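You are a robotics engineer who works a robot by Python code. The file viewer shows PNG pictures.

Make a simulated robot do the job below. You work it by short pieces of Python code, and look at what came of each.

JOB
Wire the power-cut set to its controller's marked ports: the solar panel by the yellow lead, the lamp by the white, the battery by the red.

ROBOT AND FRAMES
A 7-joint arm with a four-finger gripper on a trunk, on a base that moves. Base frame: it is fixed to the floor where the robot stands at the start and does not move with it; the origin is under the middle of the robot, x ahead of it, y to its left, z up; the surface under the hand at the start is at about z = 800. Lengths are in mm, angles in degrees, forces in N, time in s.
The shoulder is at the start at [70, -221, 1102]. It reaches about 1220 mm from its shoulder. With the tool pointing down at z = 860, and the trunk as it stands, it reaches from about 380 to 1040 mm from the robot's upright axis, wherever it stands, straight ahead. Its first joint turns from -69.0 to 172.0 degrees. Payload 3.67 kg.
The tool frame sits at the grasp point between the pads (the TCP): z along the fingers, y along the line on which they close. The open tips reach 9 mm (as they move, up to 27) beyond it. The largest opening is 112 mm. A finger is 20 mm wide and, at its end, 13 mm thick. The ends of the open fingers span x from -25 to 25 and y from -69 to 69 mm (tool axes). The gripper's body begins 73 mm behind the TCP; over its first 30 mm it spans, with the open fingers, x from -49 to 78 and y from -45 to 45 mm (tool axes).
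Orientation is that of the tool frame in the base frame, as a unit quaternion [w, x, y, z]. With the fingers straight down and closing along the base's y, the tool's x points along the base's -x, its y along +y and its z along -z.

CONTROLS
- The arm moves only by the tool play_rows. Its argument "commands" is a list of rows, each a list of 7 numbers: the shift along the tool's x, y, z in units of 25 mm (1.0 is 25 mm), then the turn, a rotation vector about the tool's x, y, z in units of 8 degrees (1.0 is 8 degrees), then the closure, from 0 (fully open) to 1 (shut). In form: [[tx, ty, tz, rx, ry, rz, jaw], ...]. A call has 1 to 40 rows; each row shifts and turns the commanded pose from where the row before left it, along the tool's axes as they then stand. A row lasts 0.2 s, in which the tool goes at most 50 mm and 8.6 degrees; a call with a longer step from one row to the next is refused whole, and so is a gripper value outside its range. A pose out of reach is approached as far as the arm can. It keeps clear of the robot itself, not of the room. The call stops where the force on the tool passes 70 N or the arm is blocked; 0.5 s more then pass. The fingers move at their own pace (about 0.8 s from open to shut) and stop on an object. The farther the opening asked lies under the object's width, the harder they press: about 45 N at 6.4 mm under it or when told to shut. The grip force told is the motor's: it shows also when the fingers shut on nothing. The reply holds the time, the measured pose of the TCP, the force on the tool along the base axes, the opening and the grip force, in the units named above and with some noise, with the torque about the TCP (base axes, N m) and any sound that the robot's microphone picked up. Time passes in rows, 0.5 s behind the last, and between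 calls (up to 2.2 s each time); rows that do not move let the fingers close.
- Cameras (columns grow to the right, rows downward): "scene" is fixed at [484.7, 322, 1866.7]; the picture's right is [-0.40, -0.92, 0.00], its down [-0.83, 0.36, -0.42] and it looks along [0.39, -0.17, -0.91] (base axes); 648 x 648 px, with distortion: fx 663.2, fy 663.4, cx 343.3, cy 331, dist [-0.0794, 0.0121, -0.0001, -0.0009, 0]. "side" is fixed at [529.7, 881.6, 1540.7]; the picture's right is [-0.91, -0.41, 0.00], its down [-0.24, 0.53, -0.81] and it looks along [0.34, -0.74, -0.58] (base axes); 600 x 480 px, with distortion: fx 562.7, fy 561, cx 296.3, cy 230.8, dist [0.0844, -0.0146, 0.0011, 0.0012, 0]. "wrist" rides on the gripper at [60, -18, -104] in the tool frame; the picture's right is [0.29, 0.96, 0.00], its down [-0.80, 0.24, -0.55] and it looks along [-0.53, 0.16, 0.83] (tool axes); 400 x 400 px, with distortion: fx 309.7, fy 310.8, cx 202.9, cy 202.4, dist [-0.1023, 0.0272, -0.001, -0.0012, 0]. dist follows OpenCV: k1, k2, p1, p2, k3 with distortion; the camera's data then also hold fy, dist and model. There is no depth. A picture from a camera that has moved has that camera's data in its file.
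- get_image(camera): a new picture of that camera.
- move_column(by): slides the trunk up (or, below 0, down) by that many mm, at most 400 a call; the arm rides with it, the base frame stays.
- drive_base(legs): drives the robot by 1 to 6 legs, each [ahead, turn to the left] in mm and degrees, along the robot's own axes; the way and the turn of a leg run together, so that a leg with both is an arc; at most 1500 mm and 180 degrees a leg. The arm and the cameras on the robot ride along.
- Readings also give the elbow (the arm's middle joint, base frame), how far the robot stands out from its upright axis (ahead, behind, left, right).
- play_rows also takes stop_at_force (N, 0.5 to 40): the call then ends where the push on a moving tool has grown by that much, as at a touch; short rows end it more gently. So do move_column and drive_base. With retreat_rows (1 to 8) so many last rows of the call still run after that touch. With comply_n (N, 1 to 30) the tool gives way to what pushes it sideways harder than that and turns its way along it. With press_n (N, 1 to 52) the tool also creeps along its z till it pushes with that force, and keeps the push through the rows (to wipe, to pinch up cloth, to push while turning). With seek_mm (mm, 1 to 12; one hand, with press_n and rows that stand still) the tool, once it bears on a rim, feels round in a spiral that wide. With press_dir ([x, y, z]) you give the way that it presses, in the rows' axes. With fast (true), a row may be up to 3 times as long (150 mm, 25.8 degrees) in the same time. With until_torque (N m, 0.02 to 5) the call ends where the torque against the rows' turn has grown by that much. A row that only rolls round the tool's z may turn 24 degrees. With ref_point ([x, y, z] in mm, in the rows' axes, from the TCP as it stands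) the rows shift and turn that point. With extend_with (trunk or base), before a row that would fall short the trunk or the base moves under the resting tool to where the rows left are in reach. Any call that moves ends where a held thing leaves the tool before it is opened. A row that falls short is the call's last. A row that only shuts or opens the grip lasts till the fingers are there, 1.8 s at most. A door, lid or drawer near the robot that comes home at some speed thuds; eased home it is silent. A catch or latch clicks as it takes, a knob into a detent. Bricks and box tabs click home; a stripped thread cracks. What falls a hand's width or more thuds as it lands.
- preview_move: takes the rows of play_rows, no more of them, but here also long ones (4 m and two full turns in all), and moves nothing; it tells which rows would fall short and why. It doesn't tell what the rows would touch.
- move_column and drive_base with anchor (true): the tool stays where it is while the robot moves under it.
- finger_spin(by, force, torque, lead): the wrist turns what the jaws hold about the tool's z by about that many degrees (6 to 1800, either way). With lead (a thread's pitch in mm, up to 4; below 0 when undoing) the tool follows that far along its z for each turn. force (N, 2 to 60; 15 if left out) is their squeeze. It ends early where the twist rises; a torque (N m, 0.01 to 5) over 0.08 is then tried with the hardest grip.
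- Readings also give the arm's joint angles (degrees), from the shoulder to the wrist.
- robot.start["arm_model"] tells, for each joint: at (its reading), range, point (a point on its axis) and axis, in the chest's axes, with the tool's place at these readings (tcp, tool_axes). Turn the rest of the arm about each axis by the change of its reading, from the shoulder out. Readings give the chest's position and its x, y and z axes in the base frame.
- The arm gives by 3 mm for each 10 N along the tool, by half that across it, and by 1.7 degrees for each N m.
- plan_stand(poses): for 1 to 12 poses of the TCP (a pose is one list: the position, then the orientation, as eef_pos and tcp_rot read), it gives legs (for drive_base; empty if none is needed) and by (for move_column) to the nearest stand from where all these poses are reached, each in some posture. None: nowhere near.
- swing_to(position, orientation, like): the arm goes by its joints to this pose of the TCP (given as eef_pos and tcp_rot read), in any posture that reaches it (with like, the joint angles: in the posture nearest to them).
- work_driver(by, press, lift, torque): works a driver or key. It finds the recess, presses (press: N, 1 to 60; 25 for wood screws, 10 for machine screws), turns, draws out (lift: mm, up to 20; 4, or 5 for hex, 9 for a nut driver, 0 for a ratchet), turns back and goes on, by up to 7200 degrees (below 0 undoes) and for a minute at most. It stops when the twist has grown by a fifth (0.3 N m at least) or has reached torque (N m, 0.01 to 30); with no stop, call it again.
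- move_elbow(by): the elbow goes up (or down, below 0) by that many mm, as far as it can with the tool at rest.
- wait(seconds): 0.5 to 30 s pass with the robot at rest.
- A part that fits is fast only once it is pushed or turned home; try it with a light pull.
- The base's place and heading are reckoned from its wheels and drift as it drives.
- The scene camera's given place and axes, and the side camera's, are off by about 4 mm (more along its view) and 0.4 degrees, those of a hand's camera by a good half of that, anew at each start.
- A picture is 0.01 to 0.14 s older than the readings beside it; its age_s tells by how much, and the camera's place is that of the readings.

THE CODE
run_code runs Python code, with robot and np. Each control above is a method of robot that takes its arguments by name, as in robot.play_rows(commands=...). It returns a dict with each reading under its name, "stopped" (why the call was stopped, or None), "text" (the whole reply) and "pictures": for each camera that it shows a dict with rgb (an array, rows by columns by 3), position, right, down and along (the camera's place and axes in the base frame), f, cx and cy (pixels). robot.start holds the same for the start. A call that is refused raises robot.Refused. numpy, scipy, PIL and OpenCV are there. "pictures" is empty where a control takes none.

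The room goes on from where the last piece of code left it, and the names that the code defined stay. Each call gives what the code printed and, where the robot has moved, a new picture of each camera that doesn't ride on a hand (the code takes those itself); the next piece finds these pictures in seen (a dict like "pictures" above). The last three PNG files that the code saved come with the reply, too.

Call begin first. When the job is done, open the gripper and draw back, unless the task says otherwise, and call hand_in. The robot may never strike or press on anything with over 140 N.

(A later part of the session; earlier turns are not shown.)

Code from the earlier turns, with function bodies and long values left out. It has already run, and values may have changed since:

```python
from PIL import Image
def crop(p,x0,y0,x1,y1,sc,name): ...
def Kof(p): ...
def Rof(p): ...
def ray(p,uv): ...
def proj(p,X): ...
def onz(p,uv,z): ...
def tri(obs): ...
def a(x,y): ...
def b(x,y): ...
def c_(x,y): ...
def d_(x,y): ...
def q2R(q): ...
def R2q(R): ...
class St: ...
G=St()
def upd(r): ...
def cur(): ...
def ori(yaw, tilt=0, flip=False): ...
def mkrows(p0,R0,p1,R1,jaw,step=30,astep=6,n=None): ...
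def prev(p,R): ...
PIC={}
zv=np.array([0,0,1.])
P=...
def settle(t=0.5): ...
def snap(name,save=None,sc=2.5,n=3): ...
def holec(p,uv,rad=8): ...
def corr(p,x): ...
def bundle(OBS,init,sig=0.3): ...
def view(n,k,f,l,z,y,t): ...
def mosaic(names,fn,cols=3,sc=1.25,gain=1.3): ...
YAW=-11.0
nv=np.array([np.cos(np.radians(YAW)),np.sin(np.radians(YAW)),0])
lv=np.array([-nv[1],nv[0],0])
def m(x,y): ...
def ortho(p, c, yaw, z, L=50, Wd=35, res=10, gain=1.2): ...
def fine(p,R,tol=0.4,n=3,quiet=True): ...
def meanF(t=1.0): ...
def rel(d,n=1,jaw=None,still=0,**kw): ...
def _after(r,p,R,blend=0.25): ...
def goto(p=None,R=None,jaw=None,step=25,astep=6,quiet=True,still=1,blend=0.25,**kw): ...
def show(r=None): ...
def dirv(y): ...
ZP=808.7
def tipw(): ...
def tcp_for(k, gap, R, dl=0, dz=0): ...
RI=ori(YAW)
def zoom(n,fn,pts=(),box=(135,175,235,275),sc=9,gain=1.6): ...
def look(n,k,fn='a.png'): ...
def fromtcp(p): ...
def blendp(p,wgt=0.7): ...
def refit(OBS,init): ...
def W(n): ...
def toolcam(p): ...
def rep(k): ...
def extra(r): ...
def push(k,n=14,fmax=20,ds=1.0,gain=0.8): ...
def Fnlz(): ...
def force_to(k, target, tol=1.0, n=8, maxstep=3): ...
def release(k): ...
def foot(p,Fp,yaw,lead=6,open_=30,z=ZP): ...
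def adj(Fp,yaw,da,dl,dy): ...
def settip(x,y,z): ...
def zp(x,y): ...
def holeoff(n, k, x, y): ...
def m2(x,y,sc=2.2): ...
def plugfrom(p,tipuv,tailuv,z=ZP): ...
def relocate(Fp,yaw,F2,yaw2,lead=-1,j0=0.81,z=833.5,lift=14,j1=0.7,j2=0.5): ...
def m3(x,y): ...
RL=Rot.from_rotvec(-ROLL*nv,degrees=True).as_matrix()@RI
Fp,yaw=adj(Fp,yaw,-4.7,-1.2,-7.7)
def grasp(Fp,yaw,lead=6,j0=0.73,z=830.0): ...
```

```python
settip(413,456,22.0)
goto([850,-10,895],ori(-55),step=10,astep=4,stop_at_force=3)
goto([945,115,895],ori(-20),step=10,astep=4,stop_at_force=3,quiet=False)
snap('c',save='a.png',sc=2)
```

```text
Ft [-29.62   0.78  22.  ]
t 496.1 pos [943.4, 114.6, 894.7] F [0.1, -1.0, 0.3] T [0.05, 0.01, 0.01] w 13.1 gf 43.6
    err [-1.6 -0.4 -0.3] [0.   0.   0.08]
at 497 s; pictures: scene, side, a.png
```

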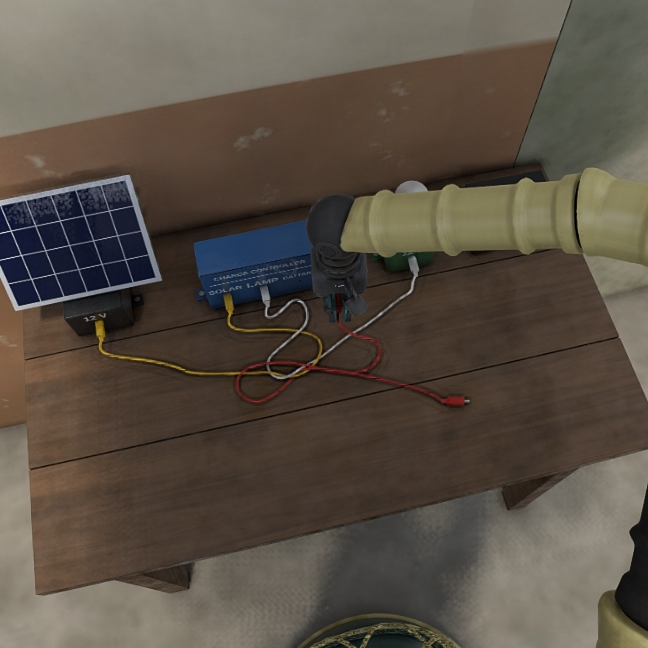

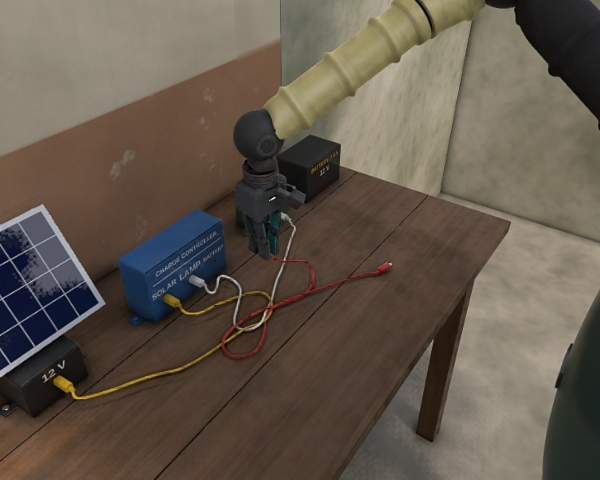

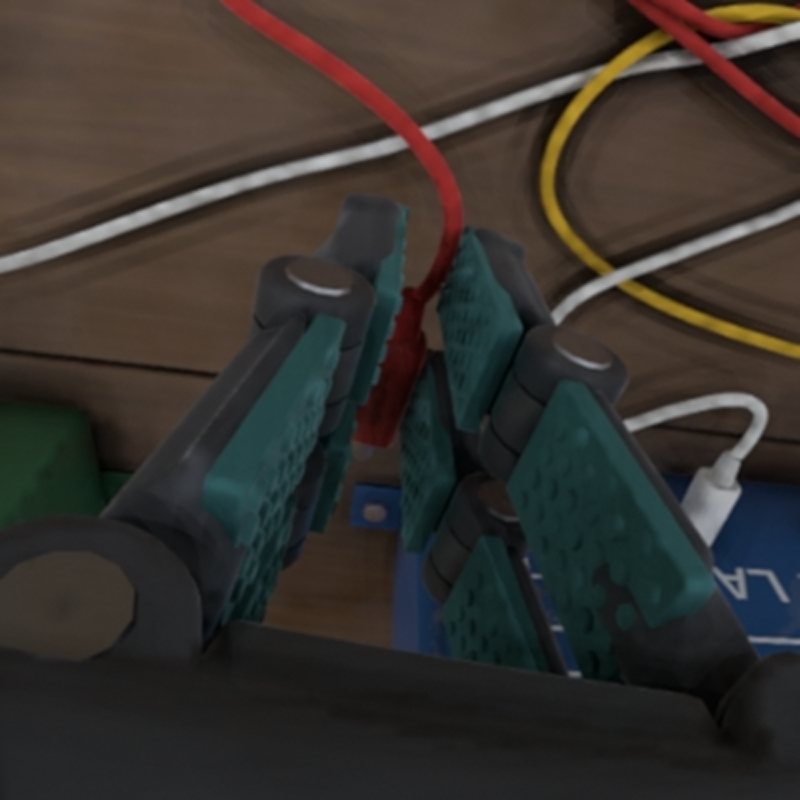

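```python
goto(tcp_for('cB',14,RI,dz=25),RI,step=8,astep=3,stop_at_force=3)
goto(tcp_for('cB',10,RI,dz=0.3),RI,step=3,stop_at_force=3,still=3); rep('cB')
look('i','cB'); crop(PIC['i'],0,0,400,400,2,'b.png')
```

```text
tip n,l,z [-10.7   0.6   1.5] F n,l,z [ 0.17  0.03 -0.38] w 13.1
tip rel port n,l,z [-10.7   0.6   1.6]
at 503 s; pictures: scene, side, a.png, b.png
```

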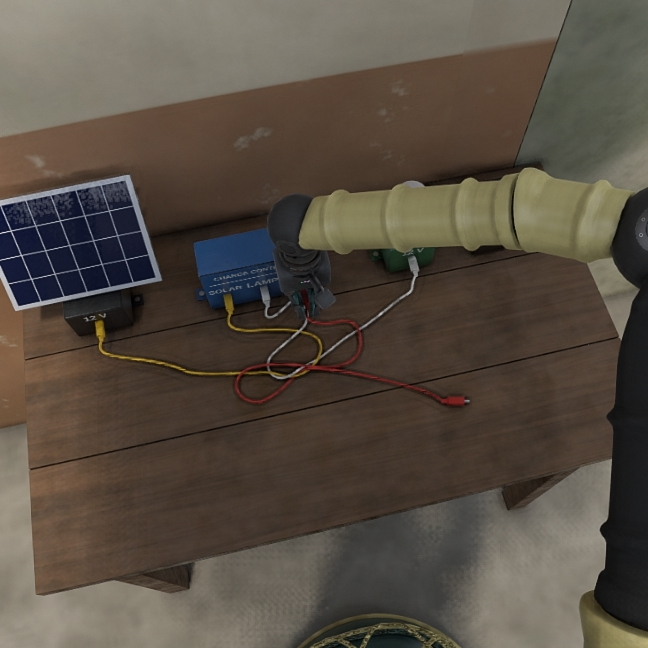

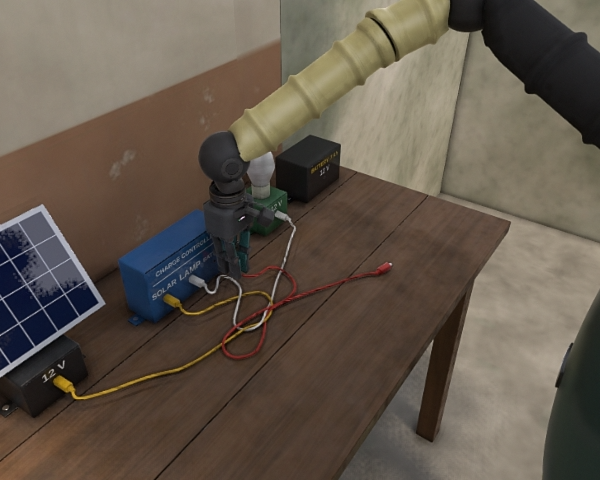

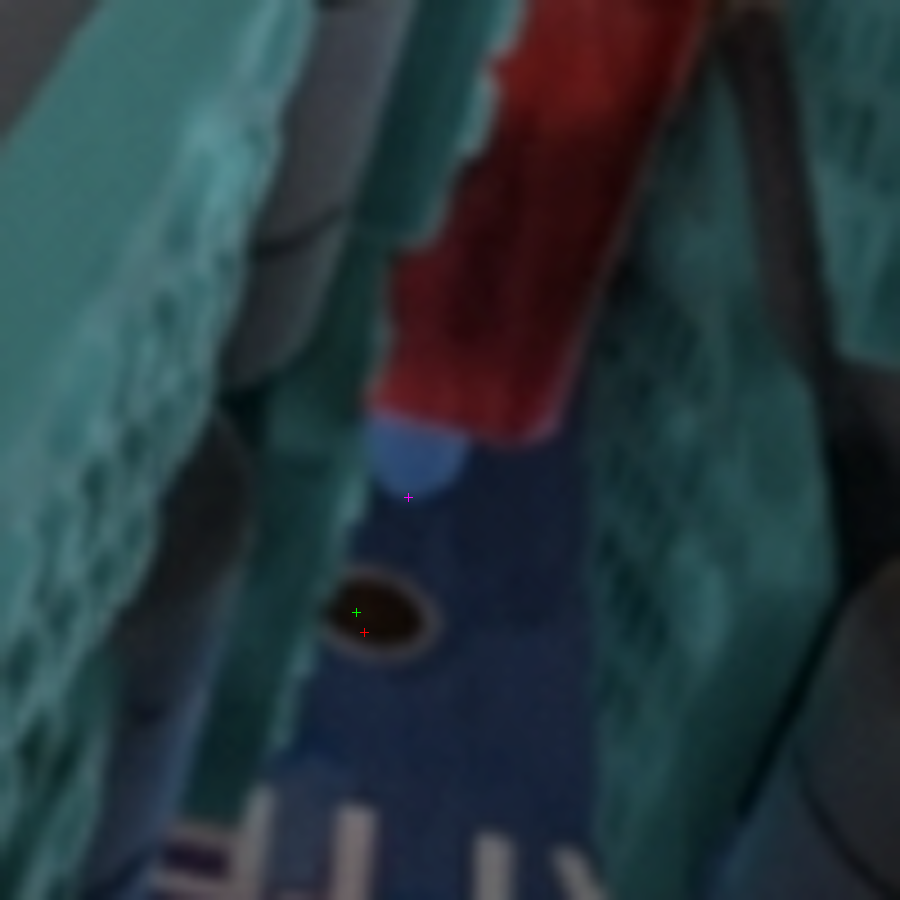

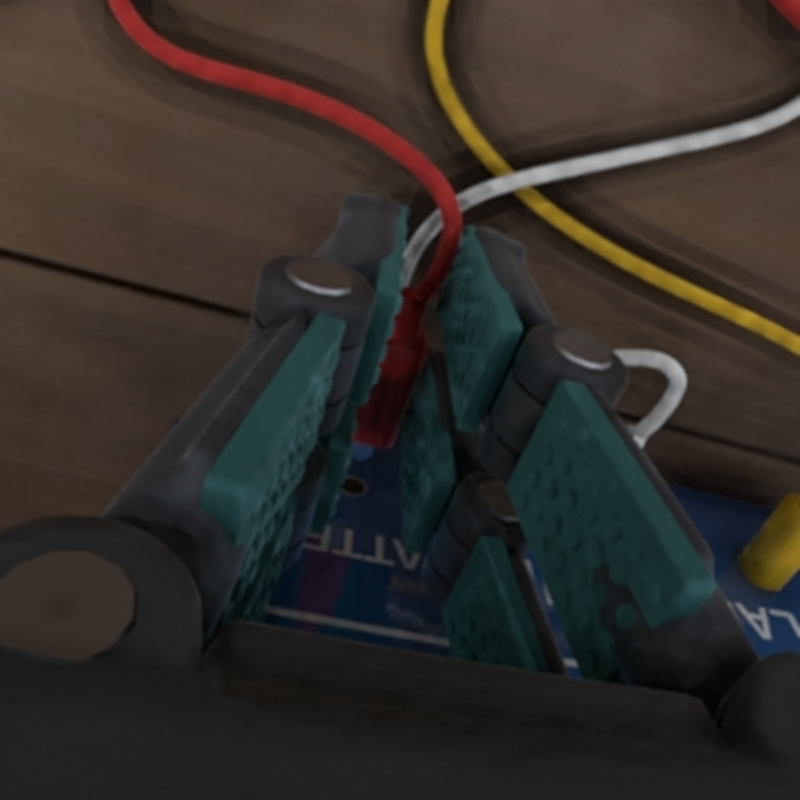

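```python
e=holeoff('i','cB',377,614)
goto(G.cp+(e[0]-2.5)*nv+e[1]*lv+(e[2]+0.3)*zv,RI,step=2,blend=0,still=3); rep('cB')
push('cB',n=11,fmax=7)
look('i2','cB')
```

```text
hole from tip n,l,z [10.7   1.1  -1.59]
  tip n,l,z [-2.38  1.3  -1.  ] F n,l,z [0.18 0.32 0.1 ] w 13.1
  tip n,l,z [-1.11  0.52 -1.1 ] F n,l,z [-0.06 -0.09  0.22] w 13.1
  tip n,l,z [-0.99  1.47 -0.6 ] F n,l,z [-0.07  0.14 -0.01] w 13.1
  tip n,l,z [ 1.36  0.9  -0.3 ] F n,l,z [0.01 0.19 0.02] w 13.1
  tip n,l,z [2.27 0.35 0.41] F n,l,z [-2.   -1.76  2.42] w 13.1
  tip n,l,z [1.83 0.59 0.  ] F n,l,z [-1.41 -0.2   1.34] w 13.1
  tip n,l,z [ 3.7   0.71 -0.27] F n,l,z [-3.15 -0.36  0.84] w 13.1
  tip n,l,z [2.54 0.38 0.03] F n,l,z [-5.15 -0.74  0.82] w 13.1
  tip n,l,z [ 4.07  0.37 -0.47] F n,l,z [-6.01 -0.25  1.  ] w 13.1
  tip n,l,z [ 4.32  0.56 -0.61] F n,l,z [-6.58 -0.52 -0.94] w 13.1
  tip n,l,z [ 5.38  0.04 -0.73] F n,l,z [-7.58 -0.1   0.76] w 13.1
force limit
tip rel port n,l,z [ 5.38  0.04 -0.73]
at 514 s; pictures: scene, side, a.png
```

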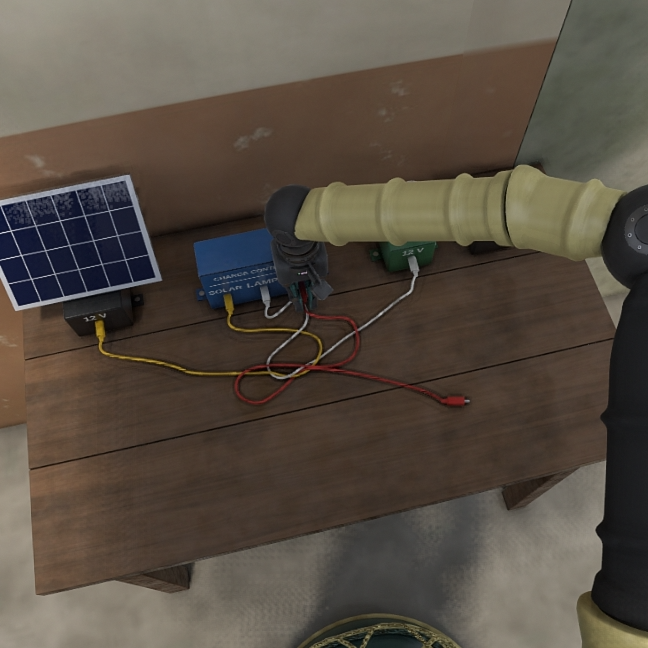

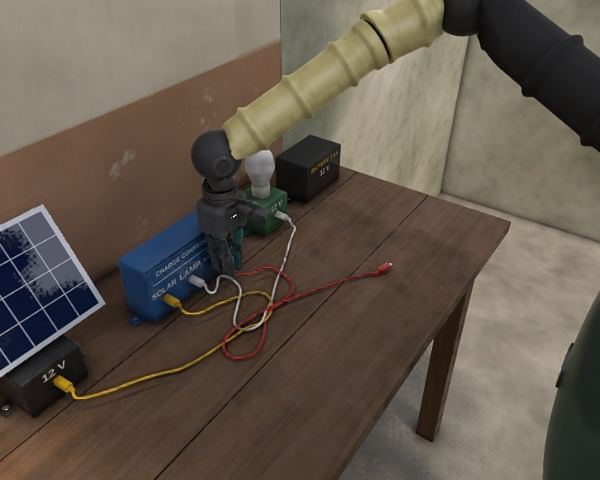

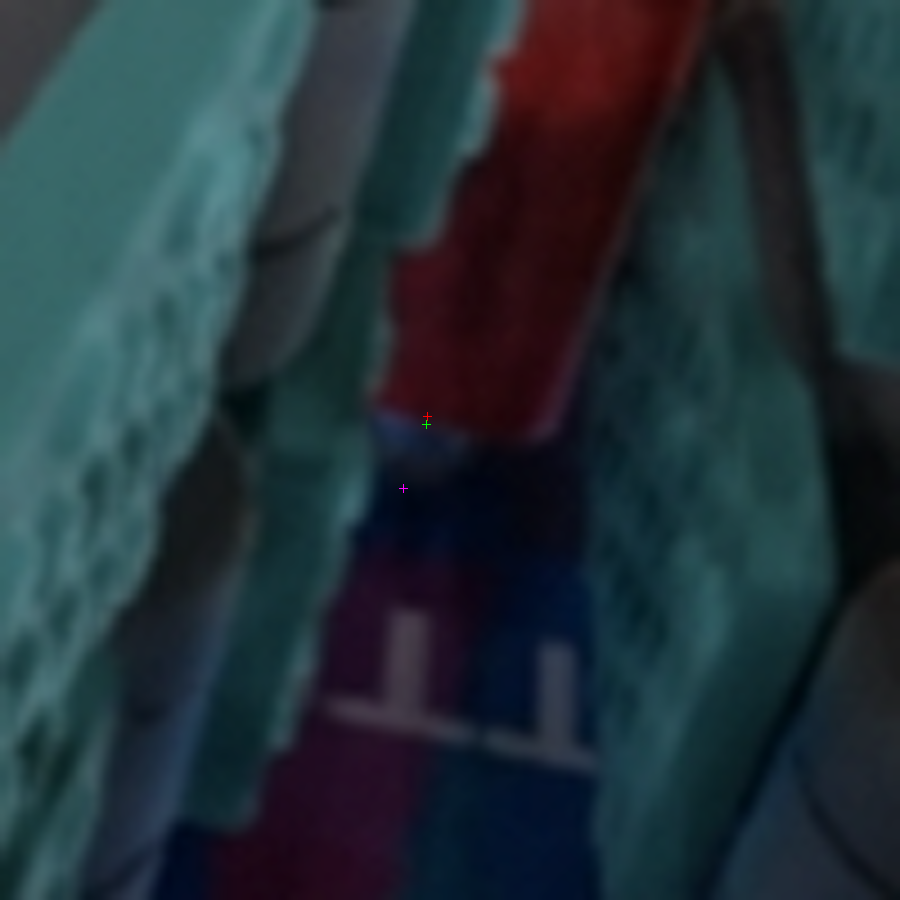

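```python
push('cB',n=16,fmax=20)
look('i2','cB')
```

```text
tip n,l,z [ 5.89  0.04 -0.63] F n,l,z [-9.3  -0.29  1.23] w 13.1
  tip n,l,z [4.86 0.9  0.34] F n,l,z [-11.42   0.3   -0.27] w 13.1
  tip n,l,z [ 8.67  0.22 -0.01] F n,l,z [-9.03  0.66  0.7 ] w 13.1
  tip n,l,z [ 9.4   0.94 -0.38] F n,l,z [-8.97  0.15 -1.29] w 13.1
     ['heard: snap']
  tip n,l,z [ 9.91  0.93 -0.38] F n,l,z [-8.84 -0.36 -1.48] w 13.1
  tip n,l,z [ 9.01  0.55 -1.31] F n,l,z [-10.13  -0.49   0.18] w 13.1
  tip n,l,z [ 8.96  0.55 -1.38] F n,l,z [-13.15  -0.26   0.76] w 13.1
  tip n,l,z [ 9.04  0.46 -1.36] F n,l,z [-16.54  -0.51   0.47] w 13.1
  tip n,l,z [ 9.    0.4  -1.42] F n,l,z [-19.54   0.22   0.67] w 13.1
  tip n,l,z [ 9.03  0.56 -1.51] F n,l,z [-23.49  -1.34   1.2 ] w 13.1
force limit
tip rel port n,l,z [ 9.04  0.52 -1.5 ]
at 523 s; pictures: scene, side, a.png
```

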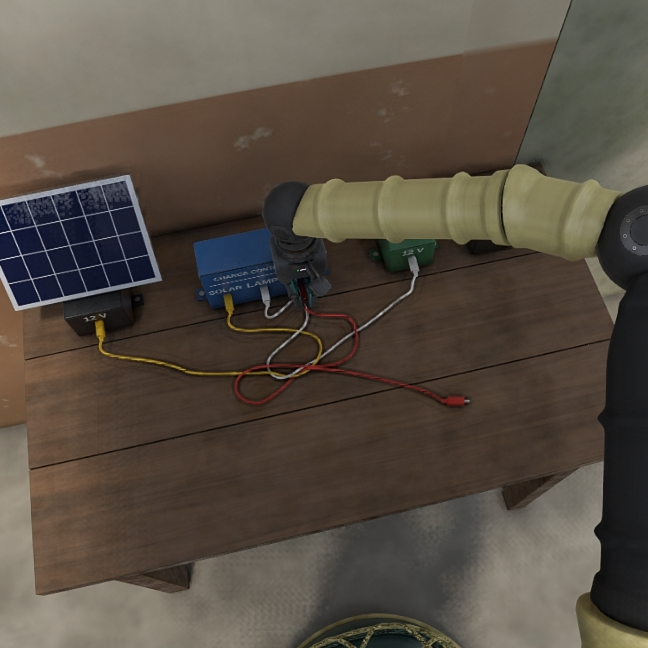

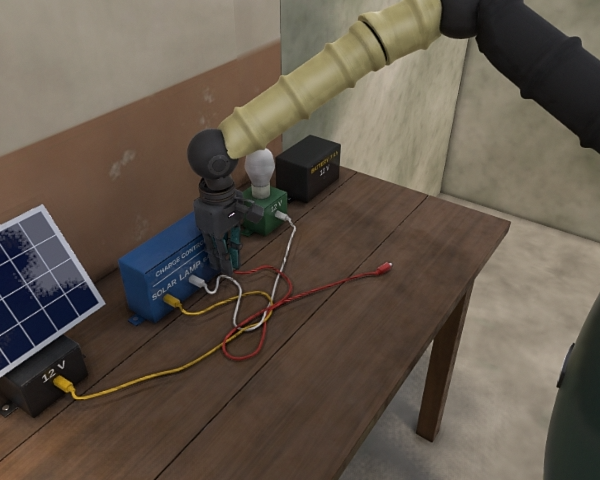

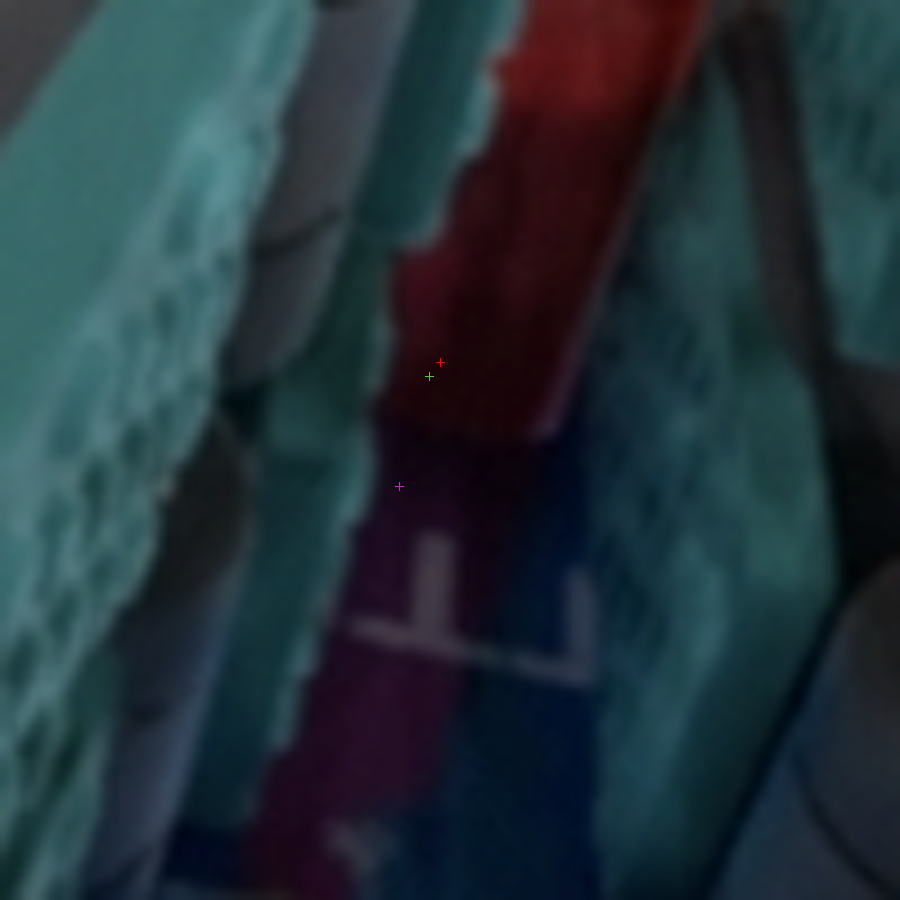

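```python
force_to('cB',3)
force_to('cB',-14,tol=2)
force_to('cB',-1)
def release(k):
    for j in (0.87,0.8,0.76): r=goto(jaw=j,still=2,blend=0); print(r['grip_width'],r.get('mean force'),extra(r))
    r=goto(G.cp+[0,0,32]-1*nv,step=4,stop_at_force=3)
    if r['stopped']: return False
    goto(G.cp+[0,0,10]-35*nv,step=12,jaw=0.3,still=3); return True
if release('cB'):
    snap('o5',save='a.png',sc=2)
    Fp,yaw=plugfrom(W('put') if False else seen['scene'],(468,401),(446,401)); 
    Fp,yaw=np.array([732,-25,ZP]),-108
    goto([820,60,915],ori(-60),jaw=0.2)
    goto([*(Fp-31*dirv(yaw))[:2],862],ori(yaw),jaw=0.2)
    snap('h'); Image.fromarray(foot(W('h'),Fp,yaw,lead=5,open_=38)).save('b.png'); crop(PIC['h'],0,0,400,400,2,'c.png')
```

```text
tip n,l,z [ 9.03  0.51 -1.25] F n,l,z [2.1  0.47 0.46] w 13.1
  tip n,l,z [ 9.07  0.51 -1.37] F n,l,z [-15.1   -0.83  -0.73] w 13.1
  tip n,l,z [ 9.09  0.48 -1.22] F n,l,z [-0.53  1.07  0.27] w 13.1
14.6 [-0.39, 0.68, 0.05] []
22.1 [0.04, 0.07, -0.14] []
27.0 [0.0, 0.14, -0.03] []
len 37.22434753079082 yaw -113.81349848096671 tip [733.47 -16.   808.7 ]
at 545 s; pictures: scene, side, a.png, b.png, c.png
```

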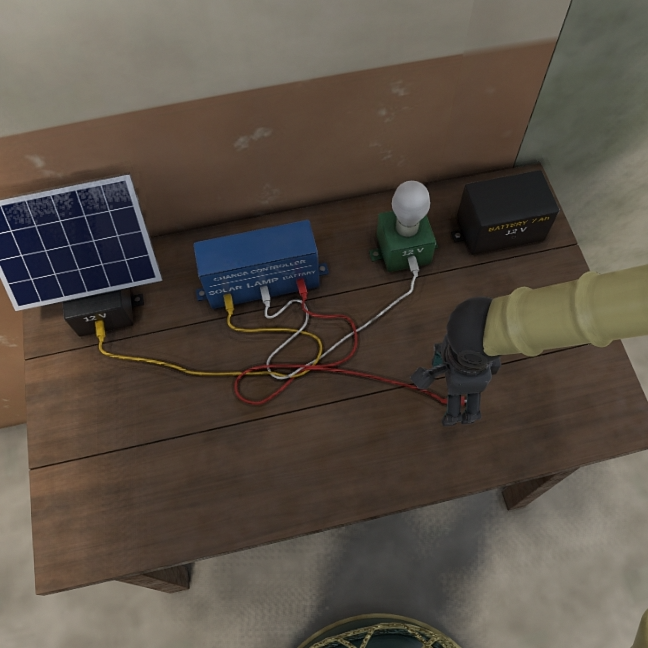

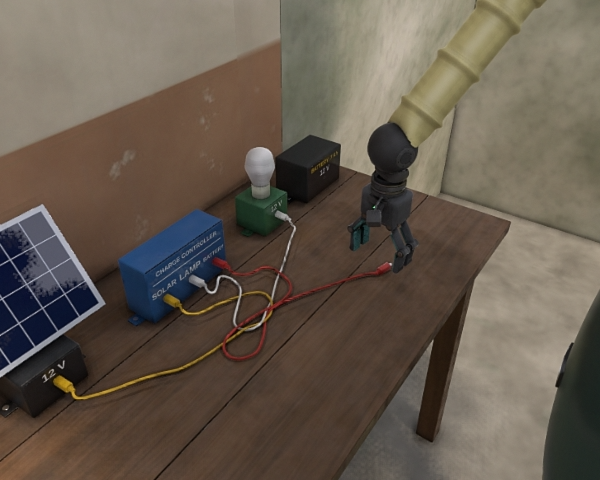

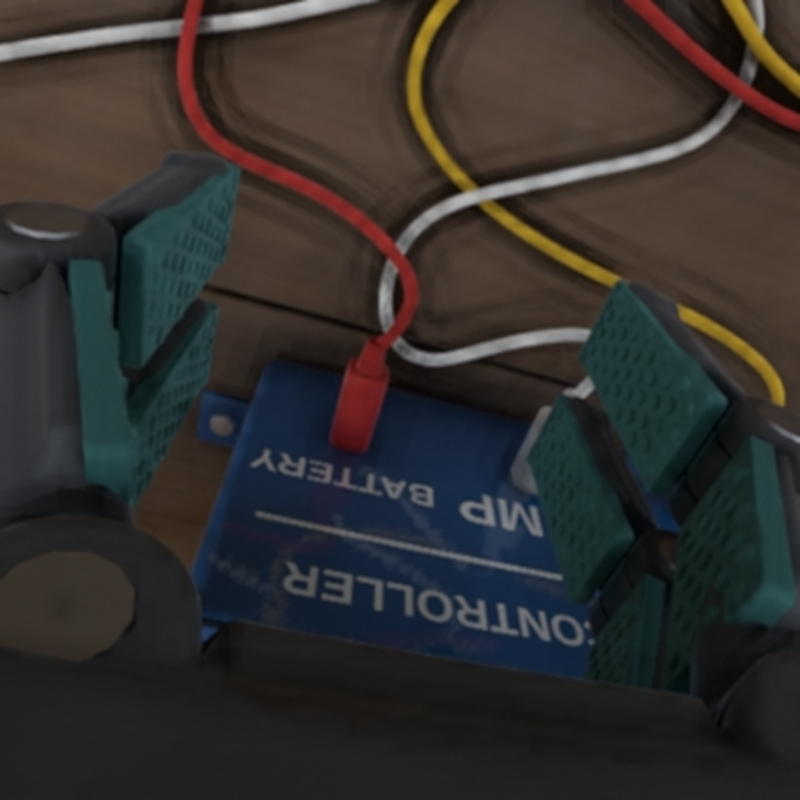

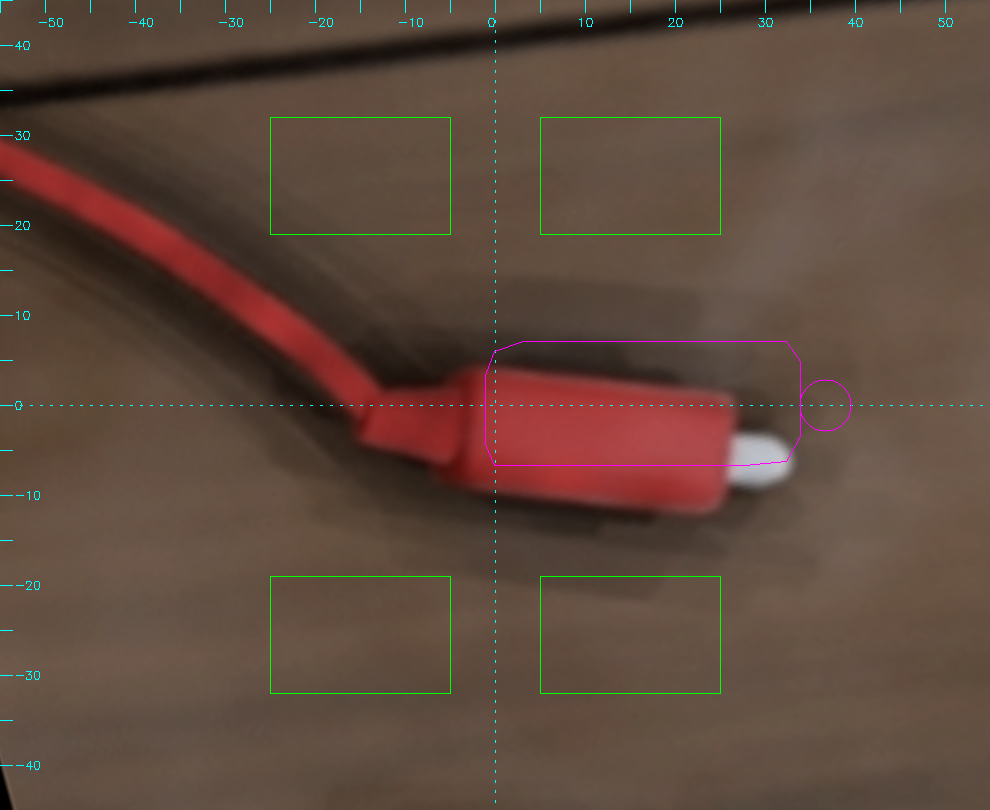

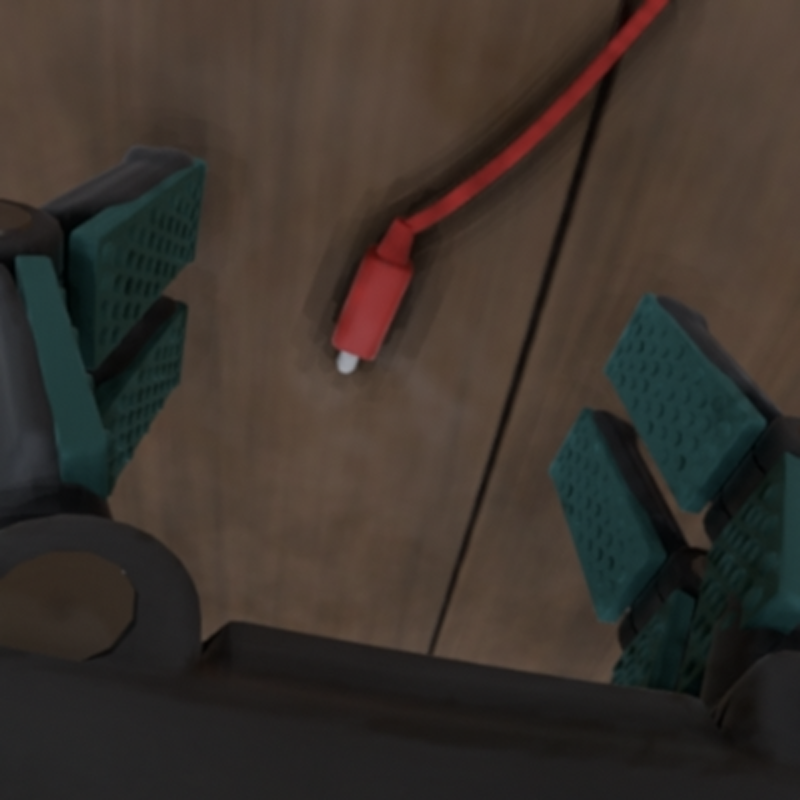

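```python
Fp,yaw=adj(Fp,yaw,-7,-5.4,-6.3)
grasp(Fp,yaw,lead=5,j0=0.65,z=830.3)
```

```text
t 548.0 pos [743.0, 10.4, 828.7] F [-0.2, 0.0, -0.3] T [0.02, 0.01, 0.02] w 39.0 gf 0.1
    ['mean force: [-0.24, 0.17, 0.06]']
t 551.8 pos [741.6, 11.1, 829.8] F [0.9, -0.4, -0.1] T [0.0, 0.03, 0.02] w 14.9 gf 0.4
    ['mean force: [0.06, 0.13, -0.53]']
t 553.5 pos [741.8, 10.6, 829.4] F [0.4, -1.0, -0.6] T [0.02, -0.02, 0.02] w 12.9 gf 45.2
    ['mean force: [0.07, 0.29, -0.03]']
F in tool [-30.16  -0.18  21.2 ]
t 555.1 pos [742.3, 10.6, 842.0] F [-0.5, 0.5, -0.6] T [-0.03, 0.01, 0.04] w 12.9 gf 44.9
    ['mean force: [0.11, -0.08, -0.34]']
at 555 s; pictures: scene, side, a.png, b.png
```

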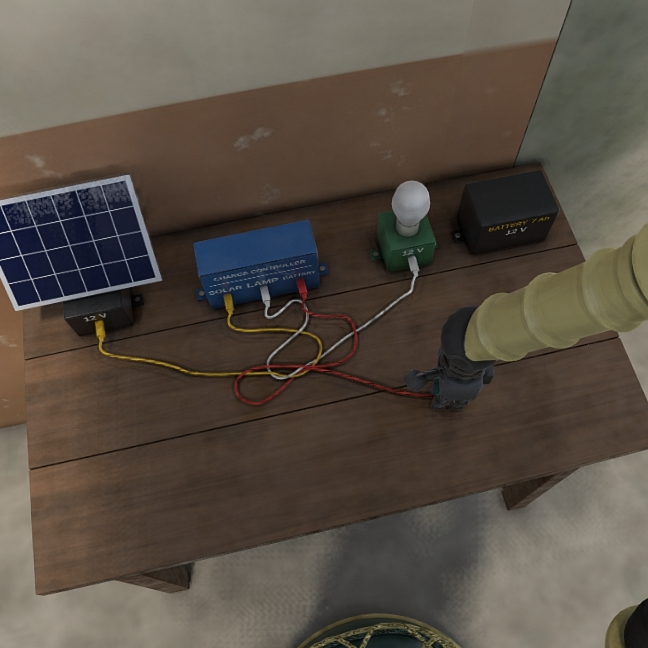

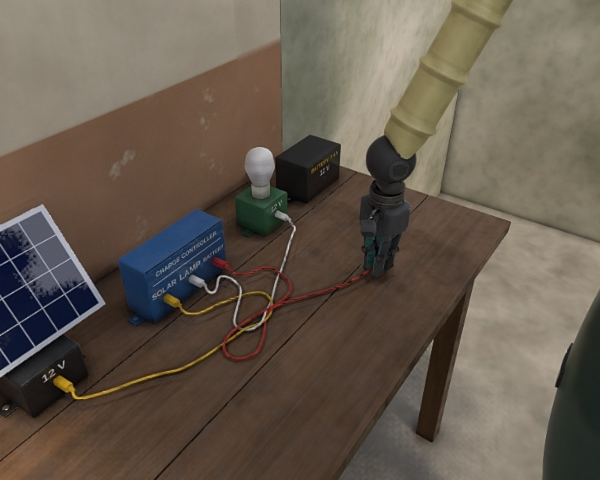

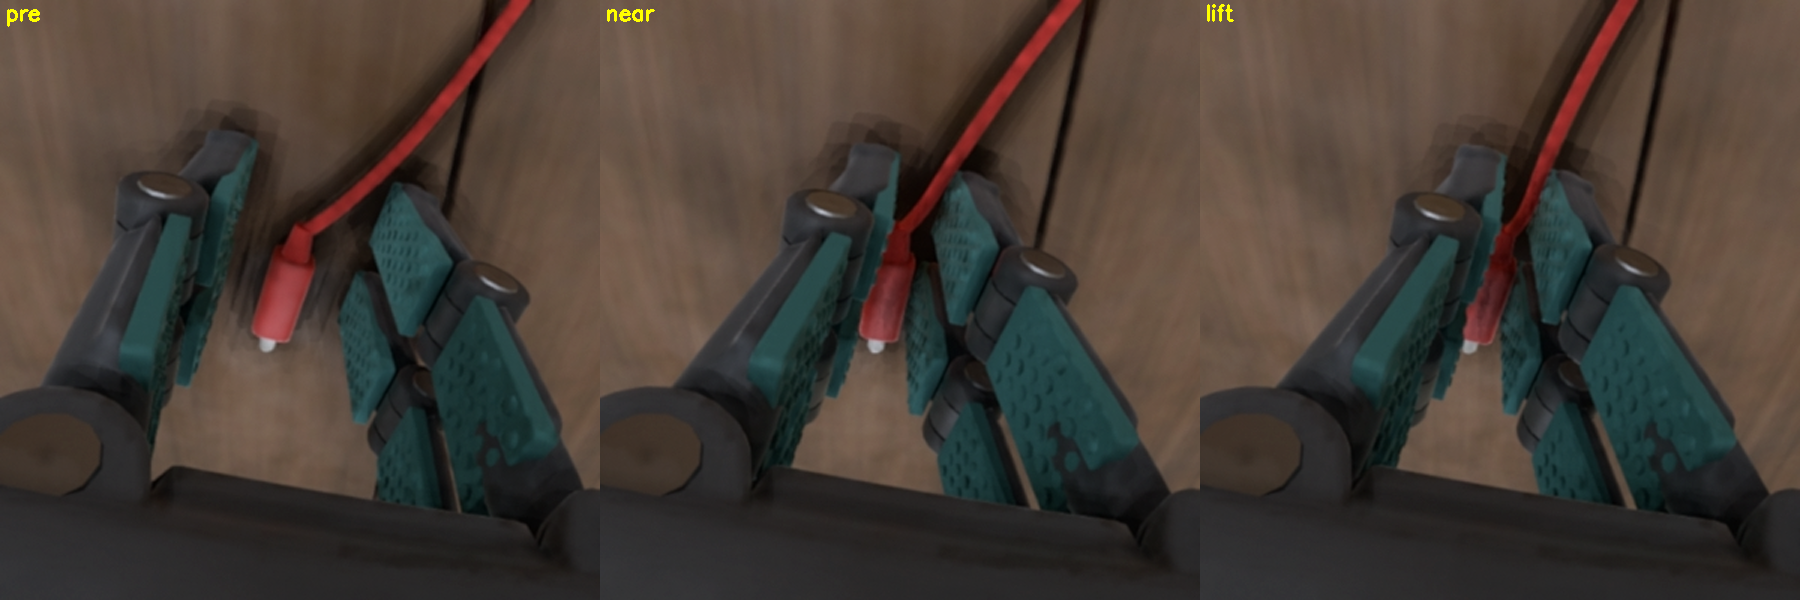

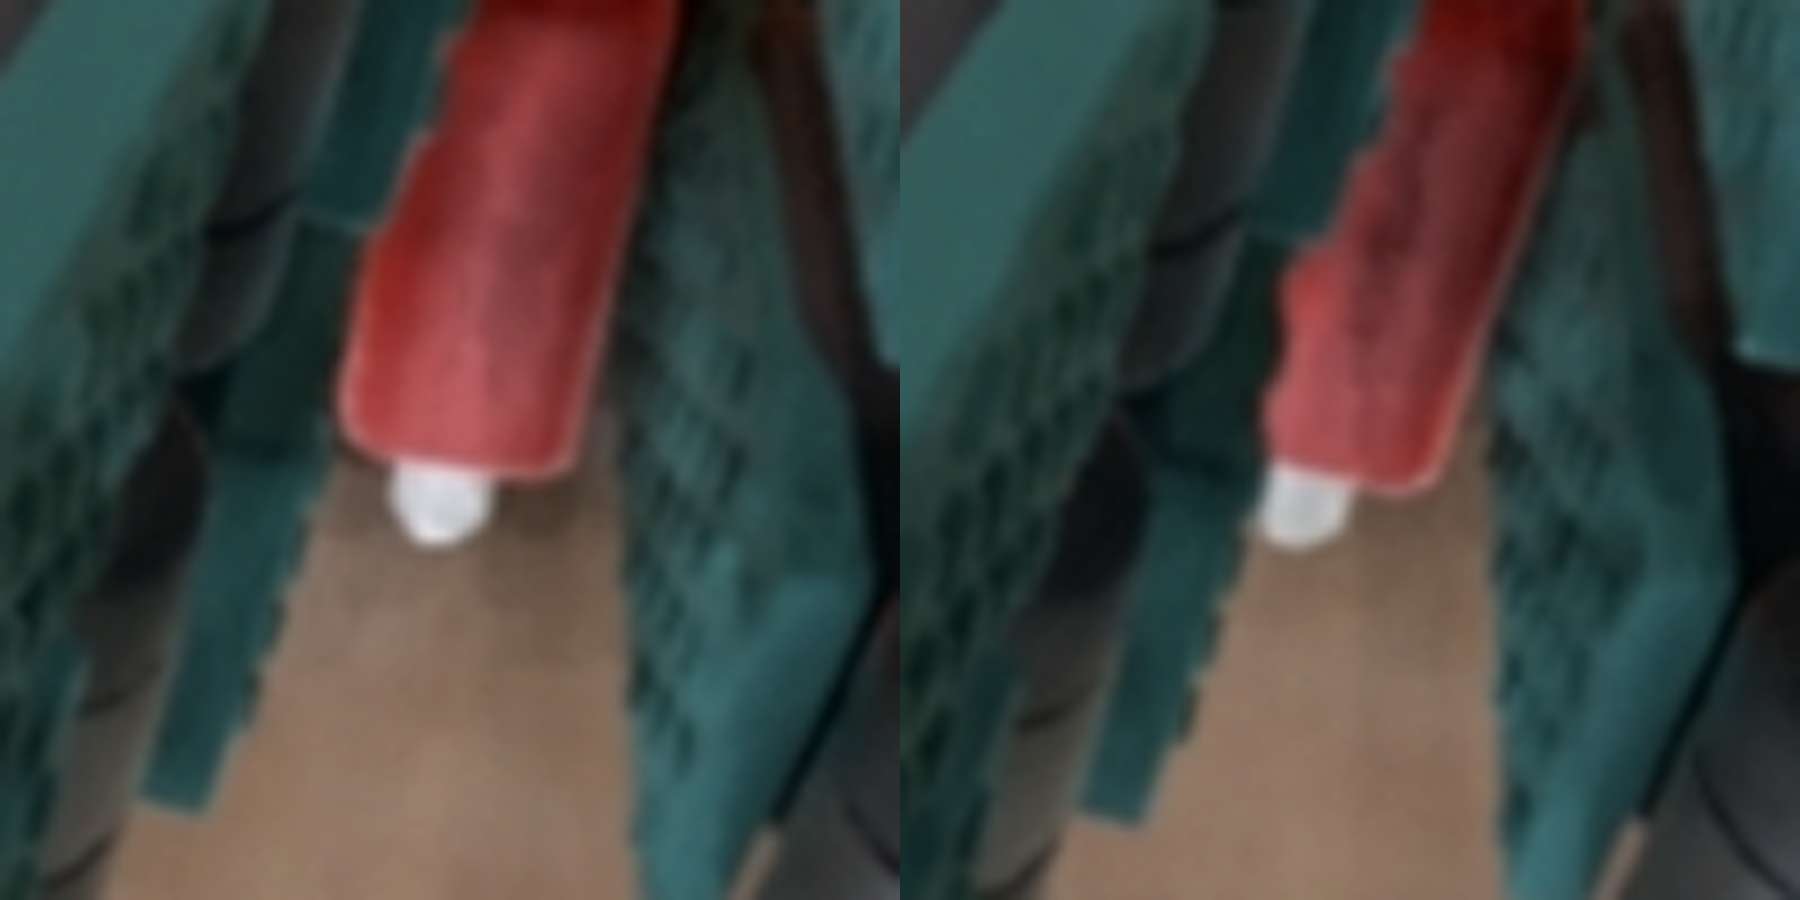

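```python
settip(401,503,22.0)
r=goto([830,-130,860],ori(-75),step=8,astep=4,stop_at_force=2.5,still=3,quiet=False)
```

```text
Ft [-33.12   0.97  22.  ]
t 562.6 pos [831.0, -130.5, 858.7] F [0.2, 0.2, 0.2] T [0.03, 0.03, -0.02] w 12.9 gf 44.9
    ['mean force: [0.1, -0.34, -0.56]']
    err [ 1.  -0.5 -1.3] [-0.27  0.21 -0.05]
at 563 s; pictures: scene, side
```

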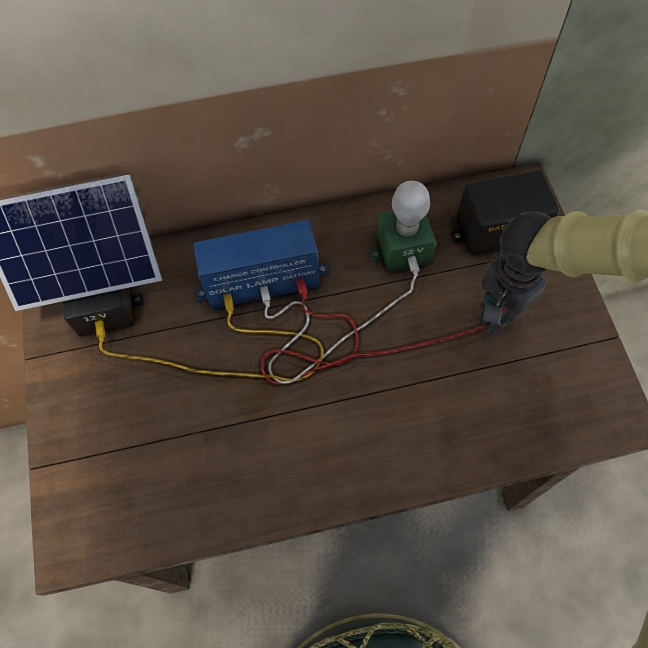

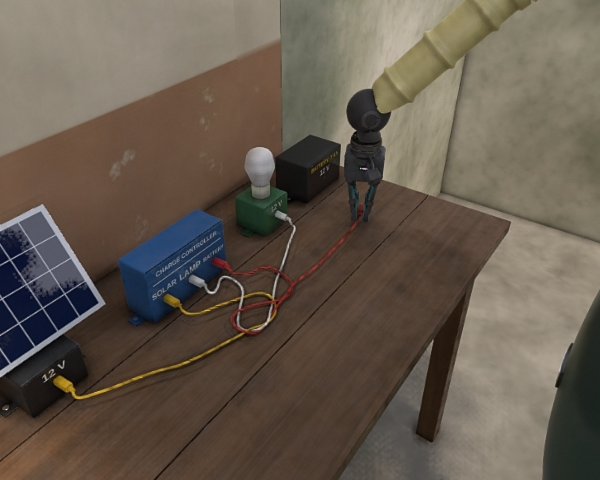

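```python
r=goto([865,-195,863],ori(-45),step=6,astep=4,stop_at_force=2.5,still=3,quiet=False)
if not r['stopped']:
    r=goto(tcp_for('ba',25,RI),RI,step=5,astep=3,stop_at_force=2.5,still=3,quiet=False)
look('i','ba'); crop(PIC['i'],0,0,400,400,2,'b.png')
```

```text
t 566.4 pos [864.3, -196.2, 863.6] F [0.5, -0.3, 0.0] T [0.02, 0.03, 0.01] w 12.9 gf 45.4
    ['mean force: [0.05, 0.55, -0.07]']
    err [-0.7 -1.2  0.6] [ 0.21 -0.09 -0.03]
t 569.6 pos [893.9, -230.4, 863.5] F [0.1, 1.2, 0.5] T [0.01, 0.0, 0.0] w 12.9 gf 45.0
    ['mean force: [0.2, 0.89, -0.17]']
    err [0.92 0.4  0.28] [ 0.11 -0.01 -0.25]
tip rel port n,l,z [-24.27   0.4    0.17]
at 570 s; pictures: scene, side, a.png, b.png
```

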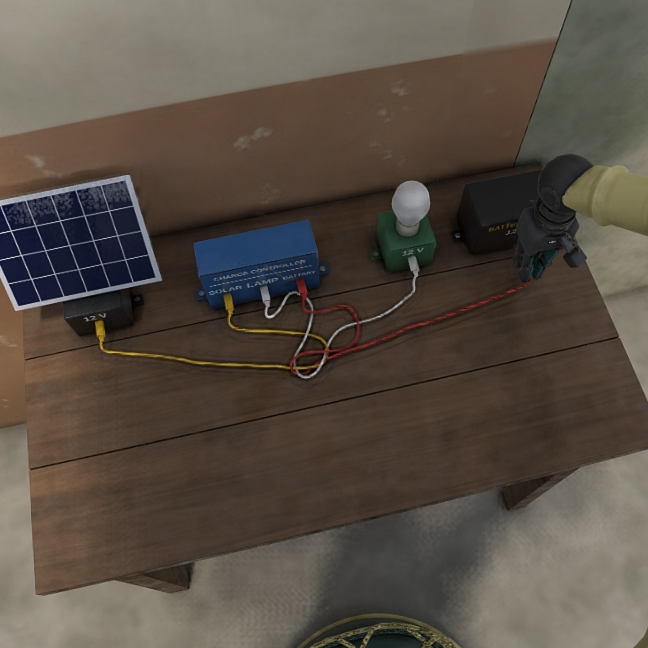

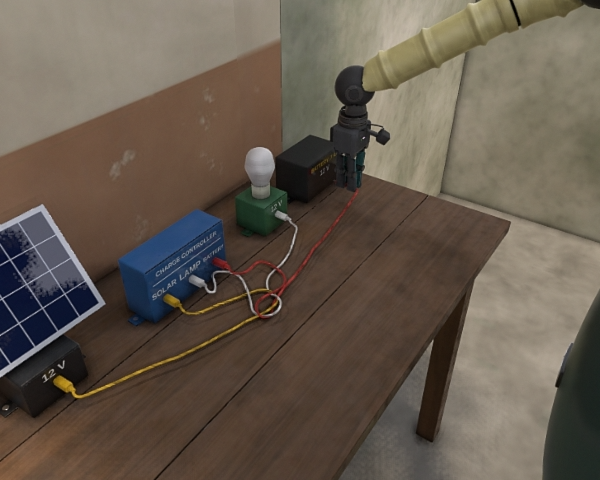

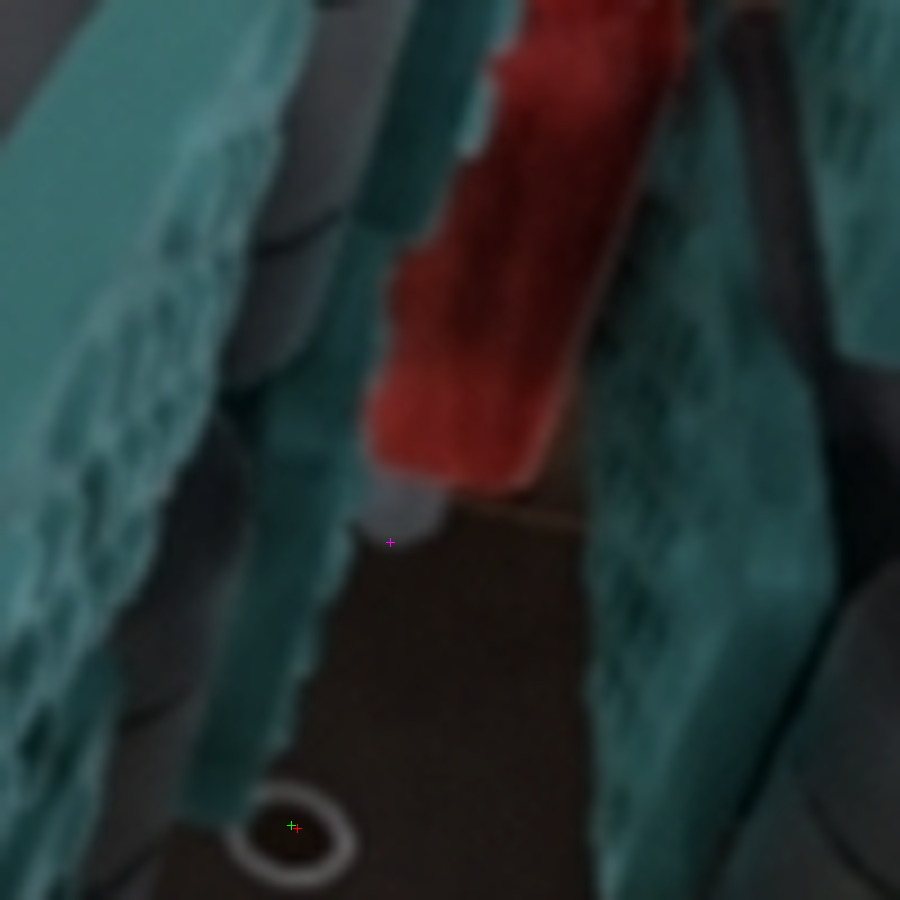

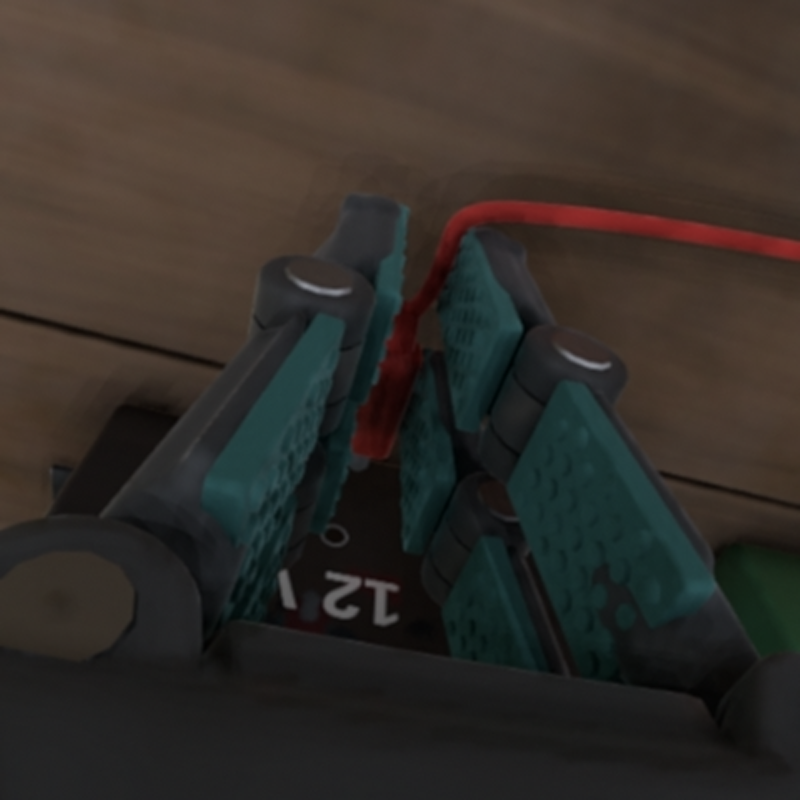

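```python
e=holeoff('i','ba',292,834)
goto(G.cp+(e[0]-6)*nv+e[1]*lv+e[2]*zv,RI,step=3,blend=0,still=3,stop_at_force=3); rep('ba'); i1=look('i1','ba',None)
F0=Fnlz()
def push(k,n=14,fmax=20,ds=1.0,gain=0.8,bias=(0,0)):
    for i in range(n):
        fn,fl,fz=Fnlz(); fl-=bias[0]; fz-=bias[1]
        if -fn>fmax: print('force limit'); break
        d=nv*ds+lv*np.clip(gain*0.2*fl,-1,1)+zv*np.clip(gain*0.3*fz,-1,1)
        r=goto(G.cp+d,still=3,blend=0)
        rep(k); e=extra(r)
        if e: print('    ',e)
        if r['stopped']: break
goto(G.cp+3.5*nv,step=1,blend=0,still=3); rep('ba')
push('ba',n=12,fmax=6.5,bias=(0.6,-0.2))
i2=look('i2','ba',None)
Image.fromarray(np.hstack([i1,i2])).save('a.png')
```

```text
hole from tip n,l,z [24.27 -0.24  0.85]
  tip n,l,z [-7.37  0.94  1.47] F n,l,z [ 0.36  0.65 -0.36] w 12.9
tip rel port n,l,z [-7.37  0.94  1.47]
  tip n,l,z [-3.63 -0.98  1.27] F n,l,z [ 0.11  0.61 -0.27] w 12.9
  tip n,l,z [-3.55 -1.38  1.77] F n,l,z [-0.18  0.69 -0.29] w 12.9
  tip n,l,z [-2.08 -1.09  0.57] F n,l,z [-0.35  0.58 -0.5 ] w 12.9
  tip n,l,z [ 0.8  -1.24  1.67] F n,l,z [-0.22  0.41 -0.09] w 12.9
  tip n,l,z [ 1.22 -0.76  1.97] F n,l,z [-0.08 -0.07 -0.24] w 12.9
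  tip n,l,z [ 1.19 -0.49  0.47] F n,l,z [-0.53  1.67 -2.67] w 12.9
  tip n,l,z [2.4  0.22 0.36] F n,l,z [-1.35  0.79 -2.12] w 12.9
  tip n,l,z [ 4.3   0.28 -0.22] F n,l,z [-2.79  2.05 -1.32] w 12.9
  tip n,l,z [ 3.76 -0.74  0.05] F n,l,z [-3.84  0.65  0.3 ] w 12.9
  tip n,l,z [5.13 0.35 1.16] F n,l,z [-5.34  0.52  0.39] w 12.9
  tip n,l,z [ 5.16 -0.05  0.78] F n,l,z [-7.53  0.81  0.99] w 12.9
force limit
tip rel port n,l,z [ 5.16 -0.05  0.78]
at 584 s; pictures: scene, side, a.png
```

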